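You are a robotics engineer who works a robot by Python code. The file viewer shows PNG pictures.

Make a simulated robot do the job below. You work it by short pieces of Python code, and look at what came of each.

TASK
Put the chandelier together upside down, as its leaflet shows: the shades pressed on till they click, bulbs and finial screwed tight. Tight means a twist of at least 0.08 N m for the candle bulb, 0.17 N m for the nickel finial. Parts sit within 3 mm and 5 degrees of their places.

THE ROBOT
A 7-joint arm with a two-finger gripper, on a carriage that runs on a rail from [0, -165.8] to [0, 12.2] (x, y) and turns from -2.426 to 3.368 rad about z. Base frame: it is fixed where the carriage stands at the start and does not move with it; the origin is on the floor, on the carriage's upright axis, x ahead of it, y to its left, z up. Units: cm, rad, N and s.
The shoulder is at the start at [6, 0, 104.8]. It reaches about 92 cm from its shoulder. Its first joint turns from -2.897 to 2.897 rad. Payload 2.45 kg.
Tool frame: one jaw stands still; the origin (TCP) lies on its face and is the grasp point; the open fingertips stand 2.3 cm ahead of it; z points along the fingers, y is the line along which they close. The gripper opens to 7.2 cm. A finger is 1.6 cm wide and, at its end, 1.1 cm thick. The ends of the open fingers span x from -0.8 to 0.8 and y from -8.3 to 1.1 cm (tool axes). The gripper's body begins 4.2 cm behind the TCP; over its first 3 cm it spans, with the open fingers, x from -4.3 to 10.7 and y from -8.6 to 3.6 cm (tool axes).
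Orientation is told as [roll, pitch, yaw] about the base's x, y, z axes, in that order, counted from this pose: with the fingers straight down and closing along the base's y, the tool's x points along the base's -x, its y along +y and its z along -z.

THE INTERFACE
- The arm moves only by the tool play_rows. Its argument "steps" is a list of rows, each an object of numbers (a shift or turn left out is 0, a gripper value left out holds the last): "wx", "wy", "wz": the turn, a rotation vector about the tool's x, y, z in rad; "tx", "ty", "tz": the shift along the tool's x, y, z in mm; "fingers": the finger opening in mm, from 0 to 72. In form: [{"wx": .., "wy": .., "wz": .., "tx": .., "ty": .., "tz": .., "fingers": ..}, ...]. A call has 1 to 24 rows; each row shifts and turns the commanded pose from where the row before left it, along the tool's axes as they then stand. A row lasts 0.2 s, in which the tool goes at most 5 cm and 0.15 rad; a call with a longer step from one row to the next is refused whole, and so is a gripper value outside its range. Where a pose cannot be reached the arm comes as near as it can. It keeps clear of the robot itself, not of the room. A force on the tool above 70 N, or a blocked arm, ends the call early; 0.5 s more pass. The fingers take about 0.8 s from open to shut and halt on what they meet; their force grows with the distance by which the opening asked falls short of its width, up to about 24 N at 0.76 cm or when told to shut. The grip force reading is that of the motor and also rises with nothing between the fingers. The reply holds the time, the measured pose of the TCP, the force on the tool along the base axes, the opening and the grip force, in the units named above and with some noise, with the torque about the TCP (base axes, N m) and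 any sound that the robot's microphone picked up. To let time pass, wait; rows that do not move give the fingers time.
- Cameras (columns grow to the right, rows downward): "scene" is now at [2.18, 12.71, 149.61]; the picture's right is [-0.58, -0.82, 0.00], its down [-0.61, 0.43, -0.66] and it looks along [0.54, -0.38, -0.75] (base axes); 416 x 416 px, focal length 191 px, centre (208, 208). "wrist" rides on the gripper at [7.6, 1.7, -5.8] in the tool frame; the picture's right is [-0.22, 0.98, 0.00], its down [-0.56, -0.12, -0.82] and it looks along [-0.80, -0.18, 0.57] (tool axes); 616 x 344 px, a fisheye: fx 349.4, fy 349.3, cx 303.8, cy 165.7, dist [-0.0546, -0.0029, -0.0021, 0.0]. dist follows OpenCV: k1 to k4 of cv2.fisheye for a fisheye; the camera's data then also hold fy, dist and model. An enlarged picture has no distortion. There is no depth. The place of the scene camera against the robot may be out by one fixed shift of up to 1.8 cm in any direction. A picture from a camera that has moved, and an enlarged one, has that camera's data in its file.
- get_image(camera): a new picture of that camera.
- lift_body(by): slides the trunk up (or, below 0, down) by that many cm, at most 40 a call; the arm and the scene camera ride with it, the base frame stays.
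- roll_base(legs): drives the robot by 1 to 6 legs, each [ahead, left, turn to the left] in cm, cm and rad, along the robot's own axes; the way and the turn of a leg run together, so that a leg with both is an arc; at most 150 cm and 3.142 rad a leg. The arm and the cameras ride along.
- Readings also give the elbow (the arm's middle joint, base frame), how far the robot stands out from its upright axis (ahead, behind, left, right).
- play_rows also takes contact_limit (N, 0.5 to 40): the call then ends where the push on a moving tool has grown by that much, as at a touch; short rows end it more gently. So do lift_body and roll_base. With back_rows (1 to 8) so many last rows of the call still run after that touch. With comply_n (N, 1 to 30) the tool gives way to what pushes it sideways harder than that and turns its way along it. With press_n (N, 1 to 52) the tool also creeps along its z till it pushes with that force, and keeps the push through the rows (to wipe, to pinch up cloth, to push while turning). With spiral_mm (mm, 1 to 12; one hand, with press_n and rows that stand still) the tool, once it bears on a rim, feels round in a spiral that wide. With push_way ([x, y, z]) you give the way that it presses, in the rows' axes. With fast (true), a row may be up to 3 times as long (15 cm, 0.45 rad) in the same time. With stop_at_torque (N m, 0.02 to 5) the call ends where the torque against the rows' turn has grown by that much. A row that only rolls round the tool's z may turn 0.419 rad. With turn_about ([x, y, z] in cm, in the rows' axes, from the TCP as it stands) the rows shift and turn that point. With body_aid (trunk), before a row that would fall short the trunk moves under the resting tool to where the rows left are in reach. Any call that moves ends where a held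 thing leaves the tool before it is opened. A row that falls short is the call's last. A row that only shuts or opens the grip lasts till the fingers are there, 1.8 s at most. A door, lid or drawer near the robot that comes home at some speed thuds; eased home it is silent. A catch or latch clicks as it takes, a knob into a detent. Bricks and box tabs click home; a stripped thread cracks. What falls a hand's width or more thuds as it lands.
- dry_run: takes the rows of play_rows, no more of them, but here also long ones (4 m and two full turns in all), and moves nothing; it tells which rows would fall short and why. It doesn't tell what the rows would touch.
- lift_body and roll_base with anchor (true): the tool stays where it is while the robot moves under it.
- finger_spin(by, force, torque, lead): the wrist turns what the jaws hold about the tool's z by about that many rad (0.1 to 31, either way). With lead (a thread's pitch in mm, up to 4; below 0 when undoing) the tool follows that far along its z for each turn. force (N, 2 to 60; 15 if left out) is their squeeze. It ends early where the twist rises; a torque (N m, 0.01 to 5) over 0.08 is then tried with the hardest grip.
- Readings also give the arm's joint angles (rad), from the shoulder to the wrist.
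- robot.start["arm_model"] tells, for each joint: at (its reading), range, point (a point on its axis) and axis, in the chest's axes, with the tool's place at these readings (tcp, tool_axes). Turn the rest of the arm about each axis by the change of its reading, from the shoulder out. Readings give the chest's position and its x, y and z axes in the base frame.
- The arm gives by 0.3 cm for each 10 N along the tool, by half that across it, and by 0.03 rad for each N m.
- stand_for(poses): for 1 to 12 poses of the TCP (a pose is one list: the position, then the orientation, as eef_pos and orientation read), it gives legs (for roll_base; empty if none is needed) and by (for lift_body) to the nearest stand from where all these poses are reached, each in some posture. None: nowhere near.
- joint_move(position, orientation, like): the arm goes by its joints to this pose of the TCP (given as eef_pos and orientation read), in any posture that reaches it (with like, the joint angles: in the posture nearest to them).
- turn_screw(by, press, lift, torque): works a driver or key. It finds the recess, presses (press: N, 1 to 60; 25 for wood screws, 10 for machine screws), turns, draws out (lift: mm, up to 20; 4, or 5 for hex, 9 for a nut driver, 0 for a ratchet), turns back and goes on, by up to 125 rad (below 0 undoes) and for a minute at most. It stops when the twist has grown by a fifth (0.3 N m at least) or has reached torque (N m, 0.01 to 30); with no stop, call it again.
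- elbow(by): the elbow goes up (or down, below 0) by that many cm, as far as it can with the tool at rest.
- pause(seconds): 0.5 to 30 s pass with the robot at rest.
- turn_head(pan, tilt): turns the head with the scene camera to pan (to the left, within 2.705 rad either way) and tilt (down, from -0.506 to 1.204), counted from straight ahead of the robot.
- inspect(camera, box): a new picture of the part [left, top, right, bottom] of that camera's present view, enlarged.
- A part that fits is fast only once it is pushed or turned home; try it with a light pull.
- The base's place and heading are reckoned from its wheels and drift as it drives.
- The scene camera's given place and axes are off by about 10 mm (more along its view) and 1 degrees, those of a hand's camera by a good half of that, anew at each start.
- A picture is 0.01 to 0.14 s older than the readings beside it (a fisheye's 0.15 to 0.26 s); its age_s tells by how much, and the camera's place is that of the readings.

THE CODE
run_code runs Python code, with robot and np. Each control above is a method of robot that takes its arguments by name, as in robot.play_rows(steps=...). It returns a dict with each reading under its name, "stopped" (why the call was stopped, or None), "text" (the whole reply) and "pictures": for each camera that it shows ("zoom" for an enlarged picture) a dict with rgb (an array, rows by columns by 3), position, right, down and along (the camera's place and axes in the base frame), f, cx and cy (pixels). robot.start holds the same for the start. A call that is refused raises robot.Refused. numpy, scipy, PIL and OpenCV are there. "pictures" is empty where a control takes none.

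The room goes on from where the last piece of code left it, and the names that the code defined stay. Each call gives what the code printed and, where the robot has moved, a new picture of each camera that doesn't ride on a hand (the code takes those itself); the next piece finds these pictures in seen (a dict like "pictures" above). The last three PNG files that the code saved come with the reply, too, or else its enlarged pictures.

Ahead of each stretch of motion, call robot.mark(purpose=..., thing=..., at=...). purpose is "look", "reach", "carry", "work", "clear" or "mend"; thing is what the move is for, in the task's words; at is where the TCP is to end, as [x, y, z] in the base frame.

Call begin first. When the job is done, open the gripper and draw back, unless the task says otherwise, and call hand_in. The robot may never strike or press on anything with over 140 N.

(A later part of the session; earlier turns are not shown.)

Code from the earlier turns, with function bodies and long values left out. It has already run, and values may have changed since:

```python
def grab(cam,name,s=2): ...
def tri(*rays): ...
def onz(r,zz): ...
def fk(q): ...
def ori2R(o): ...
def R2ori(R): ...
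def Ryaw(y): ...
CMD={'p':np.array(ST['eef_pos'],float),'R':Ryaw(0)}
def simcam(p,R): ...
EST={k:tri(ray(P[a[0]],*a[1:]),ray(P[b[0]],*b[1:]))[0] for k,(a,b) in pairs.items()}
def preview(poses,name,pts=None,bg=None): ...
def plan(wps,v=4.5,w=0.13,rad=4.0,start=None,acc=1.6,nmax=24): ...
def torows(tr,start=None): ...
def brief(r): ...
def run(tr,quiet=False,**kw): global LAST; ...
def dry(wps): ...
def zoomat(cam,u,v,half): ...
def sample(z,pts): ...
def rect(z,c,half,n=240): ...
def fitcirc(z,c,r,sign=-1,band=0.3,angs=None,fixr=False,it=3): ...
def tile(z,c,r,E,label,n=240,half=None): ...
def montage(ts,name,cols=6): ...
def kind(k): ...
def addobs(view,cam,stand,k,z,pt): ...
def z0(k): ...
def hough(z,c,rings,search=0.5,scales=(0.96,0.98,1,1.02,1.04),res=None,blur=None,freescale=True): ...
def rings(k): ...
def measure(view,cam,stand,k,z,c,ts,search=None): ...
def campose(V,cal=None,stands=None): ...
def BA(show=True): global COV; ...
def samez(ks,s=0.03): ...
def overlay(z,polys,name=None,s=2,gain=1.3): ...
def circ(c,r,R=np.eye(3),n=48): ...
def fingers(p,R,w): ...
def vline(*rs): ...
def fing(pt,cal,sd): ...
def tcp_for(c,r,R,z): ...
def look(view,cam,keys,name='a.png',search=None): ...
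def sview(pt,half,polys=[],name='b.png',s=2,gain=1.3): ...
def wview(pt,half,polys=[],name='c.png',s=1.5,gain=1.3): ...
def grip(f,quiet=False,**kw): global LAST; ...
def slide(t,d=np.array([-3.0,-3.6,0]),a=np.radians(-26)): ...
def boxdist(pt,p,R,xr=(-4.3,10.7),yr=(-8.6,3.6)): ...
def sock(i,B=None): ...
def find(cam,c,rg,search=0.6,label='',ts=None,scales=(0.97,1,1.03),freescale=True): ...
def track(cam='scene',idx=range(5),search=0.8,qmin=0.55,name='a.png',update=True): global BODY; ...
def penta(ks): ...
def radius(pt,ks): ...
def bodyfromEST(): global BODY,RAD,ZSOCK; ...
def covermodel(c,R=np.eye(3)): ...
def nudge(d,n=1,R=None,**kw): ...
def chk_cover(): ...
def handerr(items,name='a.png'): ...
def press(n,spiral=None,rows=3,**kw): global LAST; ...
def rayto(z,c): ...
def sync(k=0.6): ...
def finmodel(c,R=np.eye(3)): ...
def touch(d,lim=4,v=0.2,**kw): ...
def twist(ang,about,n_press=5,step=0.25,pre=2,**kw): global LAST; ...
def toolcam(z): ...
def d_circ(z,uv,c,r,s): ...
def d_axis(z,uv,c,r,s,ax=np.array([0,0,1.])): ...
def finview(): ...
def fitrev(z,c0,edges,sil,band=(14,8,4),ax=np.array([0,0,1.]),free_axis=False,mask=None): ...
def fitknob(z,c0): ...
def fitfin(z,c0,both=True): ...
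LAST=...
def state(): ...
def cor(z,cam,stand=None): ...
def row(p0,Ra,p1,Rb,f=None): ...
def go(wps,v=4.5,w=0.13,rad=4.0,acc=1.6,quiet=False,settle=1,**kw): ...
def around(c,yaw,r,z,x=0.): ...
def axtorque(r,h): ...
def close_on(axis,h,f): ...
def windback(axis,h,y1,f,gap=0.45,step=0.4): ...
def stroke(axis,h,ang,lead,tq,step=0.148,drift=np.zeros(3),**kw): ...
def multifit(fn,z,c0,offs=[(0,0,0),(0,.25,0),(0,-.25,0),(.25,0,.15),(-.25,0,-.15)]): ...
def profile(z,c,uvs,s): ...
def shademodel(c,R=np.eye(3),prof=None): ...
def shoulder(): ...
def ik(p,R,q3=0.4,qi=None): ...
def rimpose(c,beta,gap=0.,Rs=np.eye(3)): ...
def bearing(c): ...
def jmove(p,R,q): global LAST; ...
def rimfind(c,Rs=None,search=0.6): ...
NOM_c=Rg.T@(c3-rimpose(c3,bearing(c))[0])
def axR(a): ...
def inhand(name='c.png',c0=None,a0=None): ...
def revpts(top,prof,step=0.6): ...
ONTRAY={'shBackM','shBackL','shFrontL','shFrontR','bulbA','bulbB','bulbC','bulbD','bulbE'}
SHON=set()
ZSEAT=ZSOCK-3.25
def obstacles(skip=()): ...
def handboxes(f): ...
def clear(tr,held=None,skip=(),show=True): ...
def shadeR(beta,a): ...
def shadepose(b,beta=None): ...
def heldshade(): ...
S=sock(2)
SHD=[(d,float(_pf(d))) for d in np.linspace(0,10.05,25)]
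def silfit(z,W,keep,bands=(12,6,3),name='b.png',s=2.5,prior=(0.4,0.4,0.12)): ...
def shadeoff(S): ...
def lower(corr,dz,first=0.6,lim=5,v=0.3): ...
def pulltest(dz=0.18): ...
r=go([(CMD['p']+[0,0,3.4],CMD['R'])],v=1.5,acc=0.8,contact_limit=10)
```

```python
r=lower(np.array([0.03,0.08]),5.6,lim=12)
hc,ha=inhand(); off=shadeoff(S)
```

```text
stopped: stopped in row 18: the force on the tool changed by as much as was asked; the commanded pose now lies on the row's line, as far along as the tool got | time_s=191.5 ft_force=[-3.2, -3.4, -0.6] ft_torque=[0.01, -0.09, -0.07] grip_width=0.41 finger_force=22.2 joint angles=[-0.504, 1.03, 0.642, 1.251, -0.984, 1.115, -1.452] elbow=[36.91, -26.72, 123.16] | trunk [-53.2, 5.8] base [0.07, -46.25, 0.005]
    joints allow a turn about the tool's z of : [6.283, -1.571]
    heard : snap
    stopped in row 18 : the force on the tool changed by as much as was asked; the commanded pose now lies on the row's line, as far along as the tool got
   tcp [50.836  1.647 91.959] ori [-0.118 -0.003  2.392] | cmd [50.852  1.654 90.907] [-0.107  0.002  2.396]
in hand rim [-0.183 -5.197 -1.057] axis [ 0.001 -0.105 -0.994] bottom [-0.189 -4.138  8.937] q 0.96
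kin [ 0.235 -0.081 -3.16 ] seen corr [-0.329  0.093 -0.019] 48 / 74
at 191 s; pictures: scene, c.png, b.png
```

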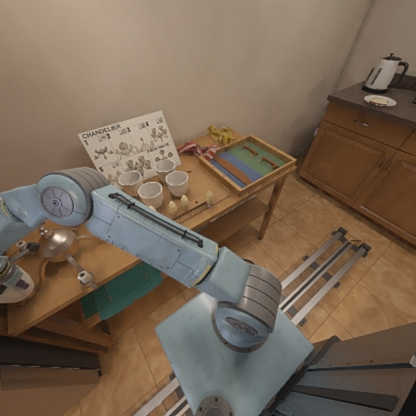

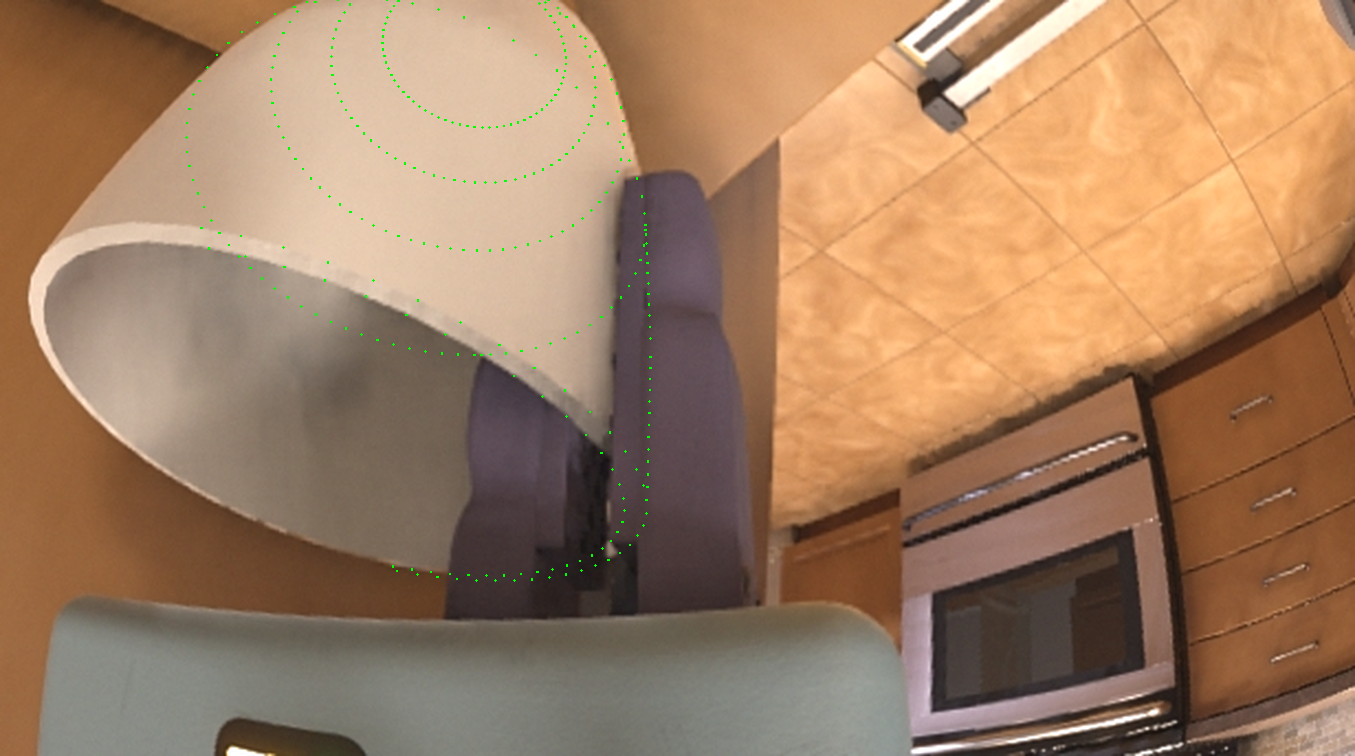

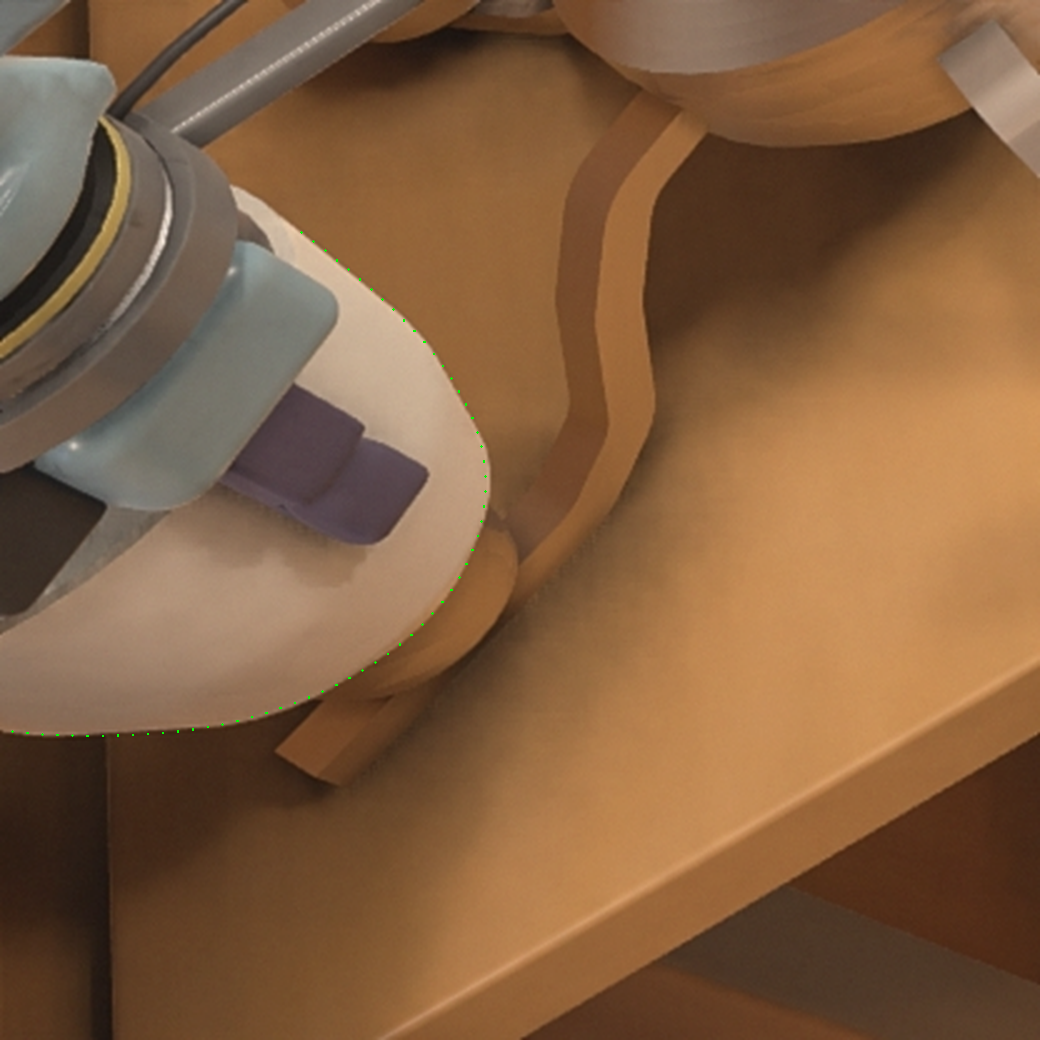

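```python
def pulltest(dz=0.18):
    F=np.array(LAST['ft_force']); a=CMD['p']+np.r_[np.clip(F[:2]*0.012,-.08,.08),dz]; z0_=state()[0][2]
    r=run([((a+CMD['p'])/2,CMD['R'],None)]+[(a,CMD['R'],None)]*3,quiet=True); print('pull: rose %.2f'%(state()[0][2]-z0_),'F',r['ft_force'],r.get('mean force'),'T',r['ft_torque'],'heard',r.get('heard'),r['stopped']); return r
robot.mark(purpose='work',thing='shade: light pull to check the click',at=(CMD['p']+[0,0,.2]).tolist())
r=pulltest(0.18)
```

```text
pull: rose 0.04 F [-2.0, -3.3, -4.2] [-2.64, -3.16, -4.6] T [0.48, 0.13, -0.01] heard None None
at 192 s; pictures: scene
```

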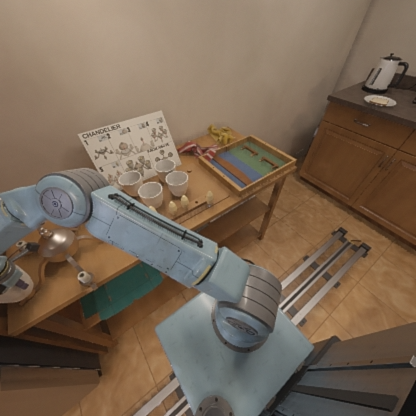

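```python
r=pulltest(0.17)
```

```text
pull: rose 0.29 F [0.4, 0.0, -1.3] [-0.1, -0.37, -3.79] T [-0.05, -0.06, -0.01] heard pop None
at 193 s; pictures: scene
```

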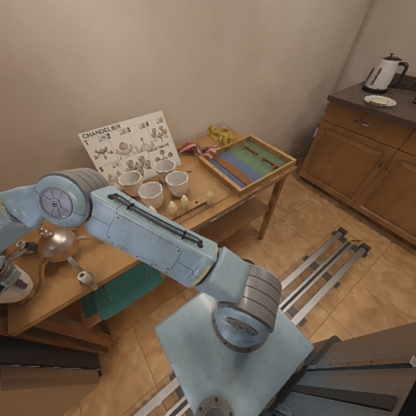

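```python
robot.mark(purpose='mend',thing='shade: lift clear and press home again',at=[50.8,1.6,92.0])
r=go([(np.array([50.8,1.58,96.2]),CMD['R'])],v=1.5,acc=0.8,contact_limit=10,settle=0,quiet=True)
if not r['stopped']:
    r=lower(np.array([0.0,0.0]),5.8,lim=22)
    hc,ha=inhand(); off=shadeoff(S)
```

```text
stopped: stopped in row 20: the force on the tool changed by as much as was asked; the commanded pose now lies on the row's line, as far along as the tool got | time_s=200.0 ft_force=[1.0, 0.0, 0.6] ft_torque=[0.06, 0.03, -0.01] grip_width=0.41 finger_force=22.2 joint angles=[-0.511, 1.028, 0.628, 1.244, -0.97, 1.112, -1.459] elbow=[36.99, -26.59, 123.28] | trunk [-53.2, 5.8] base [0.07, -46.25, 0.005]
    joints allow a turn about the tool's z of : [6.283, -1.571]
    heard : snap
    stopped in row 20 : the force on the tool changed by as much as was asked; the commanded pose now lies on the row's line, as far along as the tool got
   tcp [50.894  1.699 92.078] ori [-0.117 -0.004  2.393] | cmd [50.8   1.58 90.4 ] [-0.107  0.002  2.396]
in hand rim [-0.048 -5.158 -1.128] axis [-0.006 -0.104 -0.995] bottom [ 0.01  -4.109  8.867] q 0.95
kin [ 0.404 -0.192 -2.98 ] seen corr [-0.479  0.226 -0.026] 43 / 75
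at 200 s; pictures: scene, c.png, b.png
```

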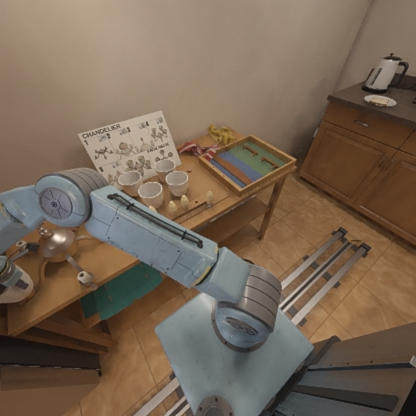

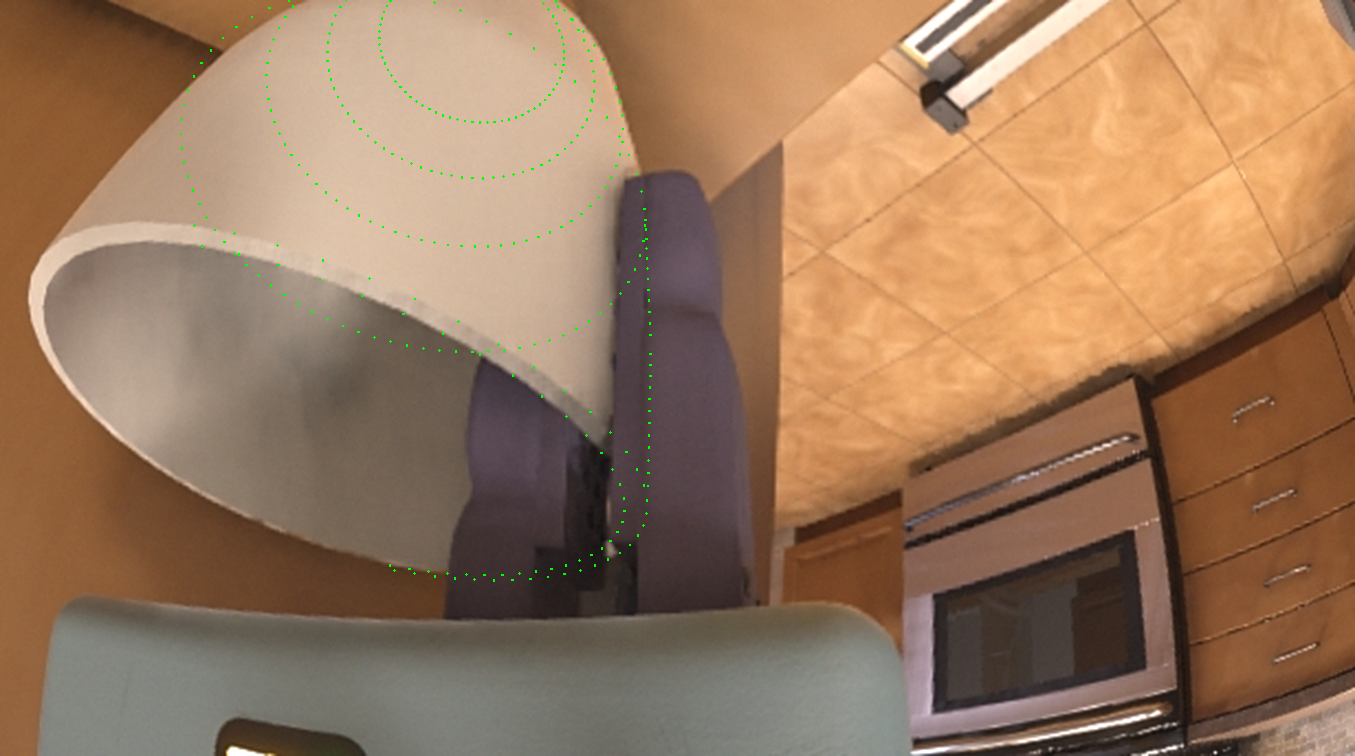

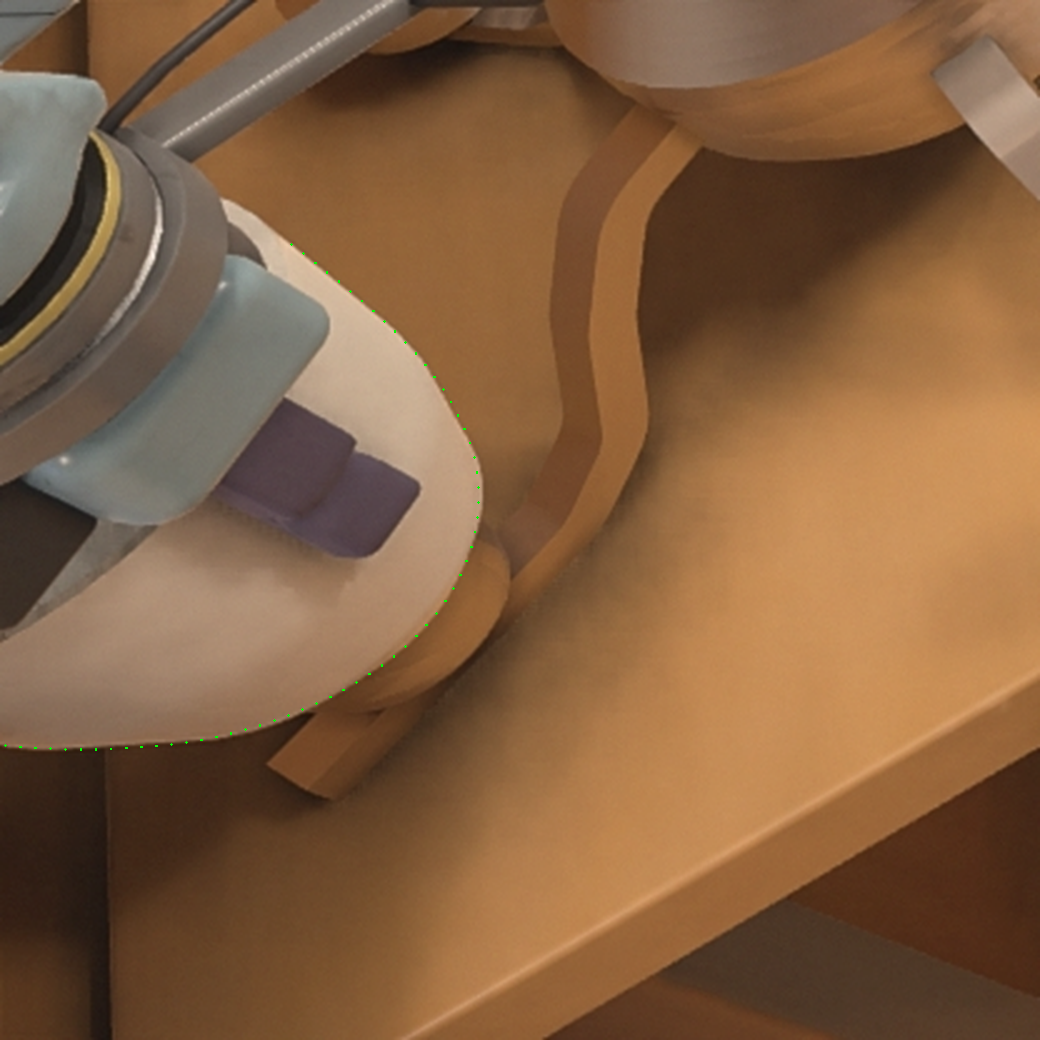

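```python
robot.mark(purpose='work',thing='shade: light pull to check the click',at=(CMD['p']+[0,0,.15]).tolist())
r=pulltest(0.15)
```

```text
pull: rose 0.00 F [-1.1, -1.6, -3.5] [-1.51, -1.51, -3.14] T [0.45, 0.16, 0.0] heard None None
at 201 s; pictures: scene
```

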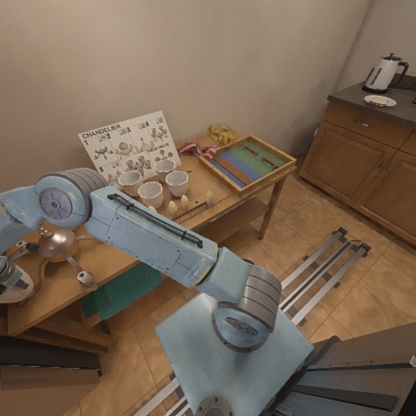

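```python
def release_and_reach(key,via=[],Rs=np.eye(3),hov=7.5):
    c=EST[key]; g,Rg=rimpose(c,bearing(c),0.55,Rs); p=CMD['p'].copy(); R=CMD['R']; f0=CMD['f']; CMD['f']=17.
    a=p+R[:,1]*0.6
    wp=[(a,R),(a-R[:,2]*8,R)]+via+[(g-Rg[:,2]*(hov+2),Rg),(g-Rg[:,2]*(hov-1.5),Rg)]
    tr=[(a,R,None)]+plan(wp[1:],rad=[2.5]+[5]*len(via)+[3],acc=1.1,start=(a,R))
    ok=dry(wp) and clear(tr[3:],None)>-1
    cl=clear_after(tr,4); CMD['f']=f0
    if not(ok and cl>0.25): return None
    robot.mark(purpose='clear',thing='shade',at=wp[1][0].tolist())
    r=grip(17,True); print('open',r['grip_width'],r.get('heard'))
    robot.mark(purpose='reach',thing='next shade, by its rim',at=g.tolist())
    return run(tr+[tr[-1]])
def clear_after(tr,k,held=None,skip=()):
    sv=dict(CMD); CMD['p'],CMD['R']=tr[k][0],tr[k][1]; o=clear(tr[k+1:],held,skip); CMD.update(sv); return o
SHON.add(2); sync(0.5)
r=release_and_reach('shBackM')
track(idx=(0,1,3,4),name=None)
c=EST['shBackM']; cs,c2=rimfind(c); print(cs-c)
zw=cor(grab('wrist','w15'),'wrist'); overlay(zw,shademodel(cs)[:1],'w15.png',2)
```

```text
every row is in reach
clear [('fix-shade2', 0.15), ('mov-shade2', 0.69), ('fix-shFrontR', 1.74), ('mov-shBackM', 2.2), ('cam-dome', 3.83), ('mov-dome', 4.07)]
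clear [('fix-shFrontR', 1.74), ('mov-shBackM', 2.2), ('mov-dome', 4.07), ('mov-shade2', 4.3), ('fix-shade2', 4.74), ('fix-shFrontL', 5.33)]
open 1.67 pop
stopped: None | time_s=206.3 ft_force=[-0.1, -0.1, 0.1] ft_torque=[-0.03, 0.02, 0.01] grip_width=1.67 finger_force=0.0 joint angles=[0.394, 0.986, 0.44, 1.122, -0.761, 1.192, -1.648] elbow=[39.81, -58.36, 124.5] | trunk [-53.2, 5.8] base [0.07, -46.26, 0.005]
    joints allow a turn about the tool's z of : [6.283, -1.396]
    heard : snap
   tcp [ 72.196 -59.272  95.315] ori [-0.101 -0.001  1.379] | cmd [ 72.1   -59.379  94.924] [-0.103  0.     1.375]
scene body [62.647 -8.312] -23.13136936036123 change [0.075 0.136] -0.5582578492340061 used [0, 1, 3, 4] res [-0.03 -0.   -0.02 -0.01  0.03  0.01  0.01 -0.  ]
rim [ 0.062 -0.109  0.   ] 1.002 0.43
[ 0.037 -0.123  0.025]
at 206 s; pictures: scene, w15.png
```

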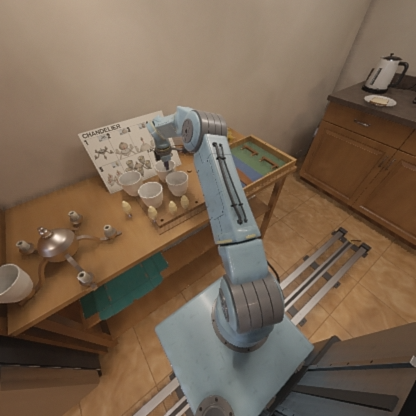

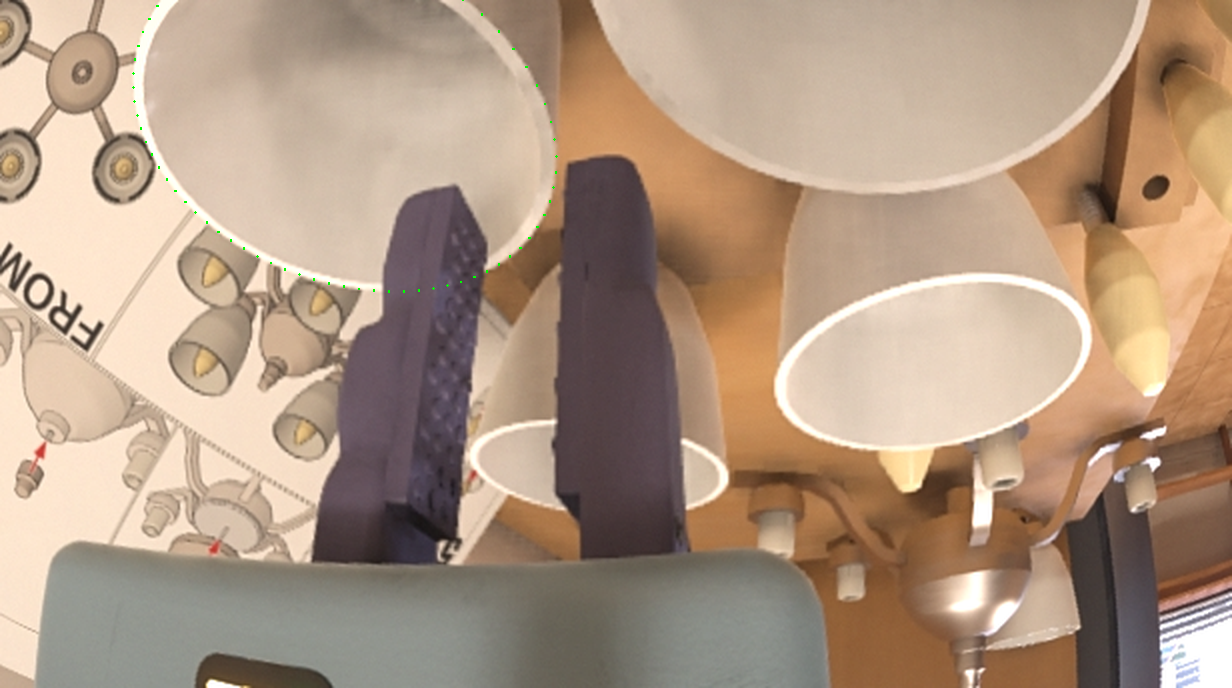

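```python
print(LAST['text'])
def seated(i,name='b.png'):
    S=sock(i); top=np.r_[S[:2],ZSEAT+10.05]; z=sview(top-[0,0,7],36 if top[1]>0 else 28,[],None)
    x,n,m=silfit(z,np.vstack(shademodel(top,np.eye(3),SHD)),lambda X:X[:,2]<top[2]-1,name=name,prior=(.05,.05,.5)); print('shade',i,'off its place by',x,n,'/',m); return x
seated(2)
S=sock(2); wview(S+[0,0,2],35,shademodel(np.r_[S[:2],ZSEAT+10.05]),'c.png')
sview(S-[0,0,3],14,[circ(S-[0,0,3.25],2.38)],'a.png',2,1.6)
```

```text
time_s: 206.3
eef_pos: [72.17, -58.92, 95.14]
orientation: [-0.101, 0.0, 1.38]
ft_force: [-0.1, -0.1, 0.1]
ft_torque: [-0.03, 0.02, 0.01]
grip_width: 1.67
finger_force: 0.0
joint angles: [0.394, 0.986, 0.44, 1.122, -0.761, 1.192, -1.648]
elbow: [39.81, -58.36, 124.5]
joints allow a turn about the tool's z of: [6.283, -1.396]
trunk travel left (down, up): [-53.2, 5.8]
robot x, y, heading: [0.07, -46.26, 0.005]
stands out: [79.8, 22.8, 79.4, 140.6]
chest position: [0.02, -46.29, 104.84]
chest axes: [[1.0, 0.0015, -0.0001], [-0.0015, 1.0, 0.0], [0.0001, 0.0, 1.0]]
head pan, tilt: [-0.613, 0.85]
heard: snap
shade 2 off its place by [-0.012  0.015 -0.093] 40 / 75
at 206 s; pictures: b.png, c.png, a.png
```

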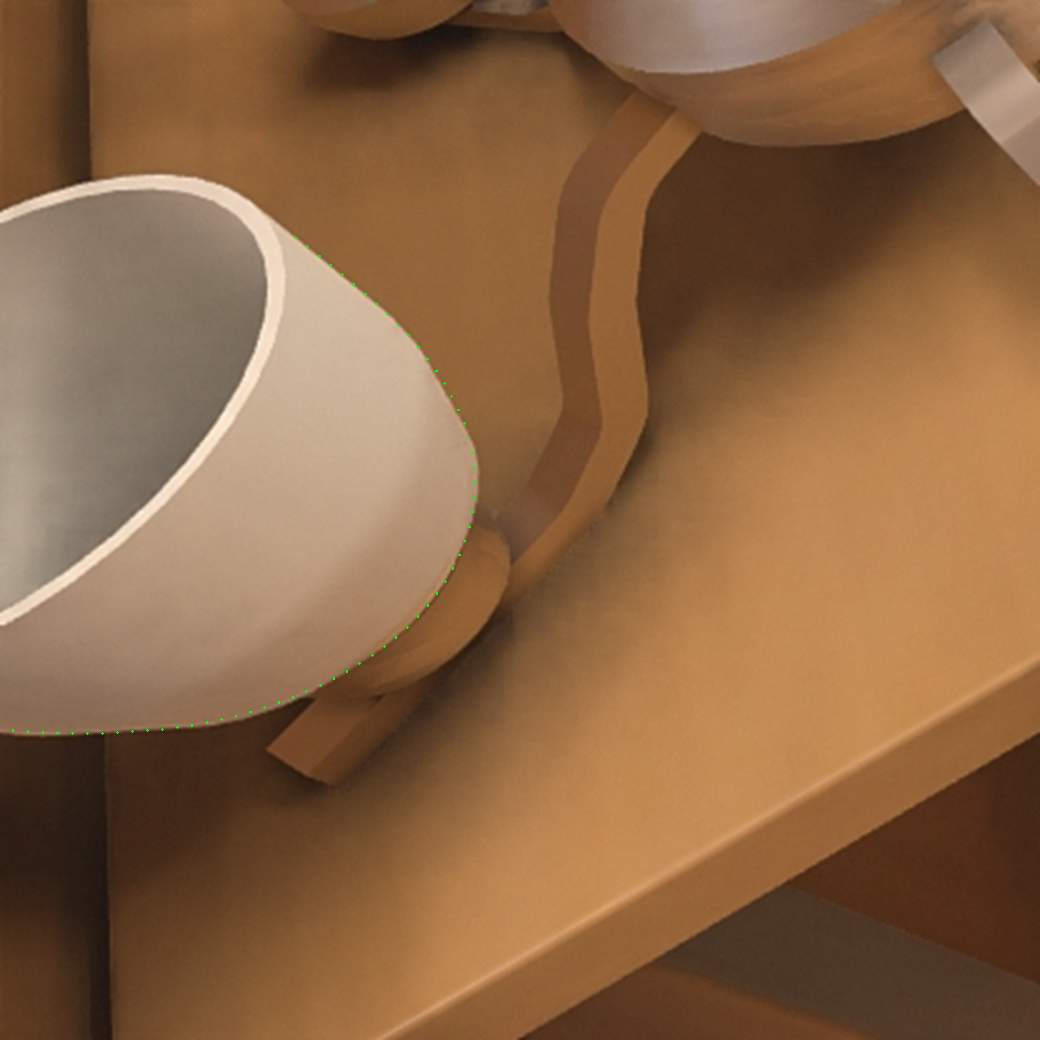

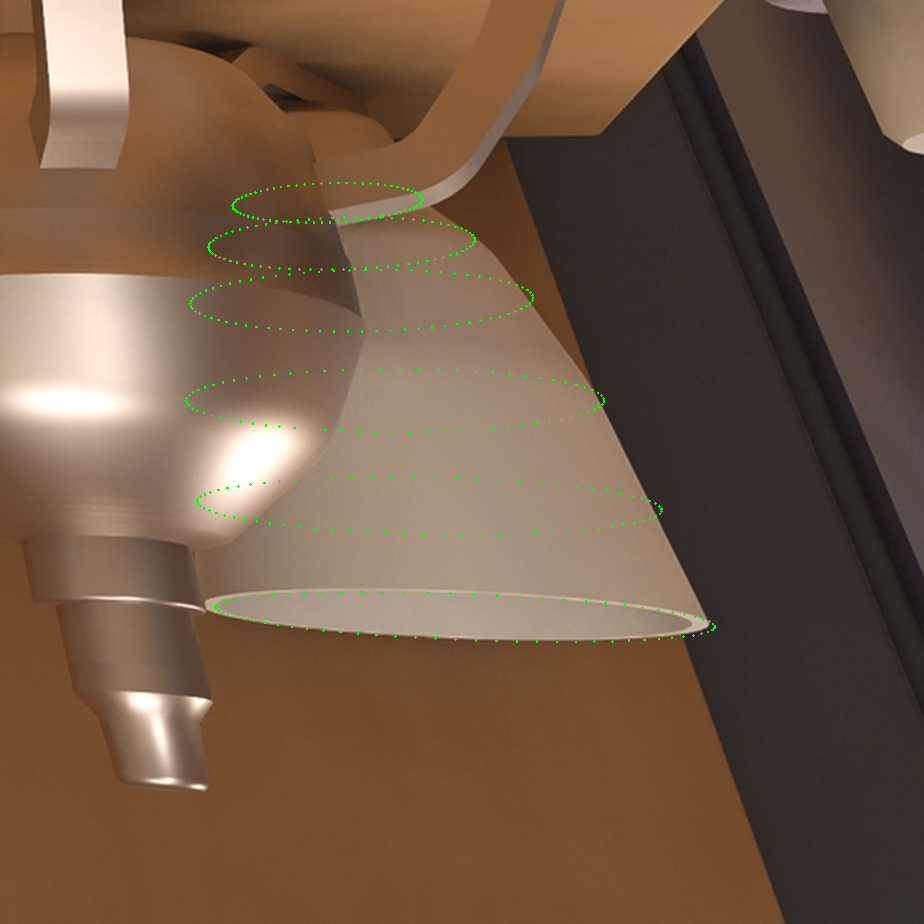

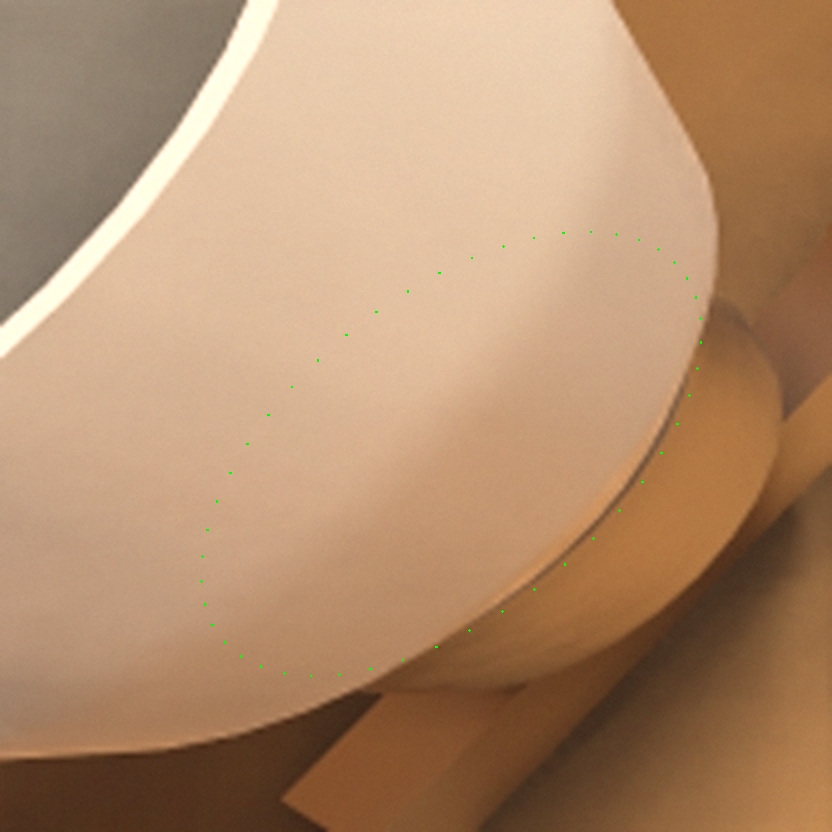

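```python
def takeshade(key,c3,Rs=np.eye(3)):
    global hc,ha
    b=bearing(EST[key]); sync(0.5)
    g,Rg=rimpose(c3,b,0.15,Rs); g1=rimpose(c3,b,0.45,Rs)[0]-Rg[:,2]*3.8
    tr=plan([(g1,Rg),(g,Rg)],v=1.8,acc=0.9,rad=1)
    if clear(tr,None,skip=[key])<0.1: print('too tight'); return False
    r=run(tr+[tr[-1]],quiet=True); print(r['ft_force'],r['stopped'])
    x,a=inhand('a.png',NOM_c-[0,0.15,0]); d=x-NOM_c; d[2]=0; print('off',d)
    if r['stopped'] or np.abs(d).max()>0.6: return False
    t=CMD['p']+Rg@(d*0.8); r=run([(t,Rg,None),(t,Rg,0.)],quiet=True); print(r['ft_force'],r['grip_width'],r['stopped'])
    hc,ha=inhand(); ONTRAY.discard(key); return 0.25<r['grip_width']<0.6
c3=(cs+c2)/2
g,Rg=rimpose(c3,bearing(c),0.15); print(clear(plan([(rimpose(c3,bearing(c),0.45)[0]-Rg[:,2]*3.8,Rg),(g,Rg)],v=1),None,skip=['shBackM']))
for db in(-.3,-.45,-.6):
    g,Rg=rimpose(c3,bearing(c)+db,0.15); print(db,clear(plan([(rimpose(c3,bearing(c)+db,0.45)[0]-Rg[:,2]*4.5,Rg),(g,Rg)],v=1),None,skip=['shBackM']))
```

```text
clear [('fix-shFrontR', 0.0), ('cam-shFrontR', 2.04), ('body-shFrontR', 2.08), ('box-shFrontR', 2.23), ('mov-shFrontR', 2.78), ('wrist-wall', 67.52)]
0.0
clear [('fix-shFrontR', 0.39), ('cam-shFrontR', 2.04), ('body-shFrontR', 2.09), ('mov-shFrontR', 2.89), ('box-shFrontR', 3.62), ('wrist-wall', 65.59)]
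-0.3 0.39
clear [('fix-shFrontR', 0.73), ('cam-shFrontR', 2.05), ('body-shFrontR', 2.08), ('mov-shFrontR', 2.99), ('box-shFrontR', 4.69), ('wrist-wall', 64.73)]
-0.45 0.73
clear [('fix-shFrontR', 1.08), ('cam-shFrontR', 2.06), ('body-shFrontR', 2.34), ('mov-shFrontR', 3.22), ('box-shBackL', 5.27), ('box-shFrontL', 5.48)]
-0.6 1.08
at 206 s; pictures: none, as the robot has not moved
```

```python
def takeshade(key,c3,Rs=np.eye(3),db=0.):
    global hc,ha
    b=bearing(EST[key])+db; sync(0.5)
    g,Rg=rimpose(c3,b,0.15,Rs); g1=rimpose(c3,b,0.45,Rs)[0]-Rg[:,2]*4.3
    tr=plan([(g1,Rg),(g,Rg)],v=2.0,w=0.14,acc=1.0,rad=0.7)
    if clear(tr,None,skip=[key])<0.3: print('too tight'); return False
    robot.mark(purpose='reach',thing='shade, by its rim',at=g.tolist())
    r=run(tr+[tr[-1]],quiet=True); print(r['ft_force'],r['stopped'],r.get('heard'))
    x,a=inhand('a.png',NOM_c-[0,0.15,0]); d=x-NOM_c; d[2]=0; print('off',d)
    if r['stopped'] or np.abs(d).max()>0.6: return False
    t=CMD['p']+Rg@(d*0.8); r=run([(t,Rg,None),(t,Rg,0.)],quiet=True); print(r['ft_force'],r['grip_width'],r['stopped'])
    hc,ha=inhand(); ONTRAY.discard(key); return 0.25<r['grip_width']<0.6
print(takeshade('shBackM',c3,db=-0.5))
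```

```text
clear [('fix-shFrontR', 1.1), ('cam-shFrontR', 2.04), ('body-shFrontR', 2.09), ('mov-shFrontR', 3.26), ('box-shFrontR', 5.06), ('box-shFrontL', 5.14)]
[0.6, 0.5, 0.6] None None
in hand rim [ 1.235 -4.947 -1.723] axis [-0.05  -0.119 -0.992] bottom [ 1.74  -3.751  8.242] q 0.76
off [1.235 0.302 0.   ]
False
at 208 s; pictures: scene, a.png
```

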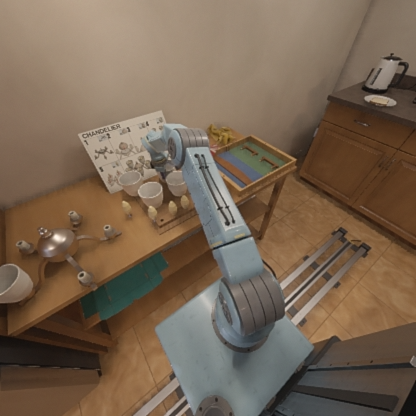

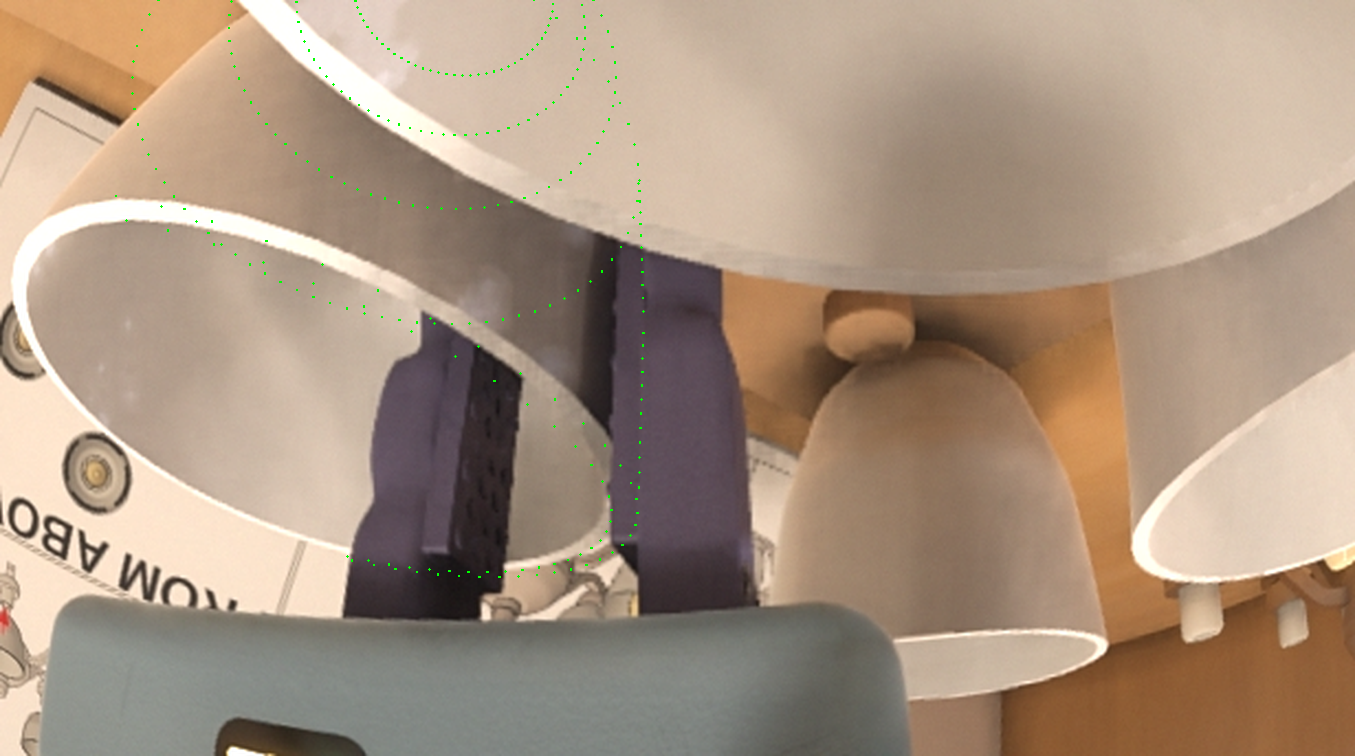

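```python
def closeshade(key,c3):
    global hc,ha
    cs,c2=rimfind(c3); p,R=state(); d=R.T@((cs+c2)/2-p)-NOM_c; d[2]=0; print('off',d)
    if np.abs(d).max()>0.65: return False
    t=CMD['p']+CMD['R']@d; r=run([(t,CMD['R'],None),(t,CMD['R'],0.)],quiet=True); print(r['ft_force'],r['grip_width'],r['stopped'])
    hc,ha=inhand(c0=np.array([-0.1,-5.23,-1.05])); ONTRAY.discard(key); return 0.25<r['grip_width']<0.6
print(closeshade('shBackM',c3))
```

```text
rim [-0.244  0.02   0.   ] 0.982 0.46
off [ 0.13  -0.031  0.   ]
[1.7, 1.0, 1.2] 0.34 None
in hand rim [ 0.269 -5.207 -1.215] axis [-0.033 -0.104 -0.994] bottom [ 0.599 -4.164  8.775] q 0.85
True
at 209 s; pictures: scene, c.png
```

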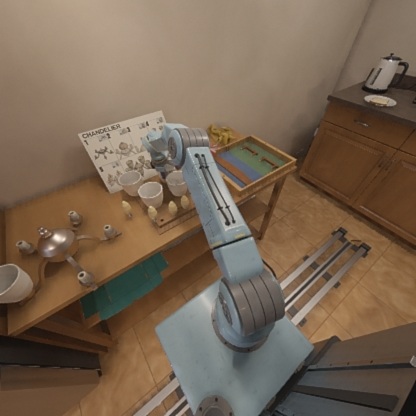

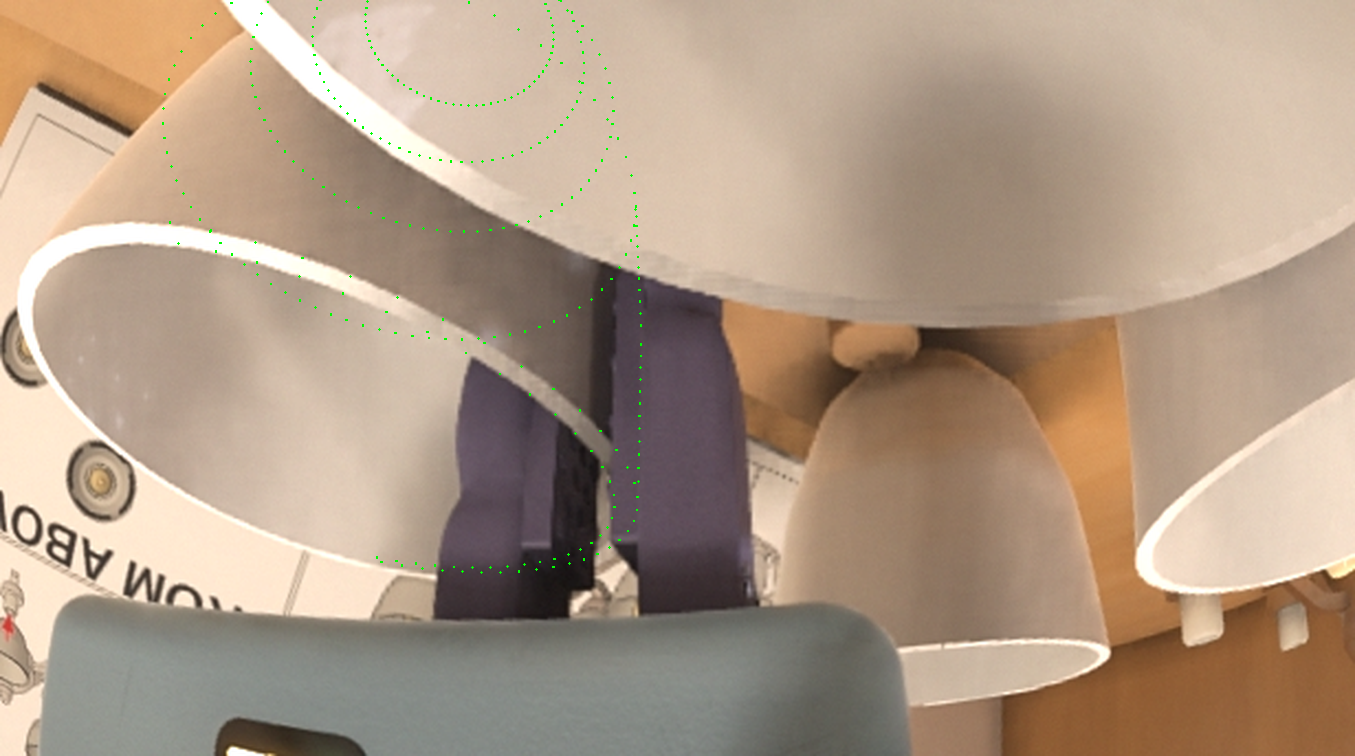

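```python
HC=np.array([-0.1,-5.19,-1.08]); HA=np.array([-0.003,-0.103,-0.9947])
def carryshade(i,via=[],back=(-0.8,0.3),up=13.2,bias=(0.25,-0.1),db=0.,ztop=93.5):
    global hc,ha,S
    hc,ha=HC,HA; S=sock(i); sync(0.4); p0=CMD['p'].copy(); R=CMD['R']; b=bearing(S)+db; T=S+np.r_[bias,0]
    wp=[(p0+[0,0,3],R),(p0+np.r_[back,up],R)]+[shadepose(v,bearing(v)+db) for v in via]+[shadepose([T[0],T[1],ztop],b),shadepose(T+[0,0,1.2],b)]
    tr=plan(wp,rad=[1,3.2]+[8]*len(via)+[3.5],acc=1.1)
    if not(dry(wp) and clear_after(tr,2,heldshade(),skip=['sock%d'%i])>1.2): return None
    robot.mark(purpose='carry',thing='shade onto its socket',at=shadepose([S[0],S[1],ZSEAT],b)[0].tolist())
    r=run(tr+[tr[-1]])
    inhand(c0=HC,a0=HA); return shadeoff(S)
off=carryshade(3); print(off)
```

```text
every row is in reach
clear [('held-shFrontR', 2.3), ('held-shFrontL', 2.84), ('fix-shFrontR', 2.98), ('mov-shFrontR', 3.59), ('held-bulbA', 4.32), ('held-dome', 6.73)]
stopped: None | time_s=213.6 ft_force=[-1.2, 0.0, -2.7] ft_torque=[-0.03, 0.07, 0.01] grip_width=0.34 finger_force=21.6 joint angles=[-0.202, 0.634, 0.679, 1.965, -0.857, 0.768, -1.183] elbow=[31.38, -38.48, 135.74] | trunk [-53.2, 5.8] base [0.07, -46.25, 0.005]
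    joints allow a turn about the tool's z of : [6.283, -1.92]
   tcp [ 43.062 -15.643  96.275] ori [-0.101 -0.001  2.272] | cmd [ 42.994 -15.426  96.371] [-0.103 -0.003  2.273]
in hand rim [-0.455 -5.284 -0.793] axis [ 0.035 -0.104 -0.994] bottom [-0.802 -4.239  9.196] q 0.82
kin [ 0.314 -0.346  1.091] seen corr [-0.081 -0.119 -0.014] 40 / 77
[ 0.233 -0.466  1.077]
at 214 s; pictures: scene, c.png, b.png
```

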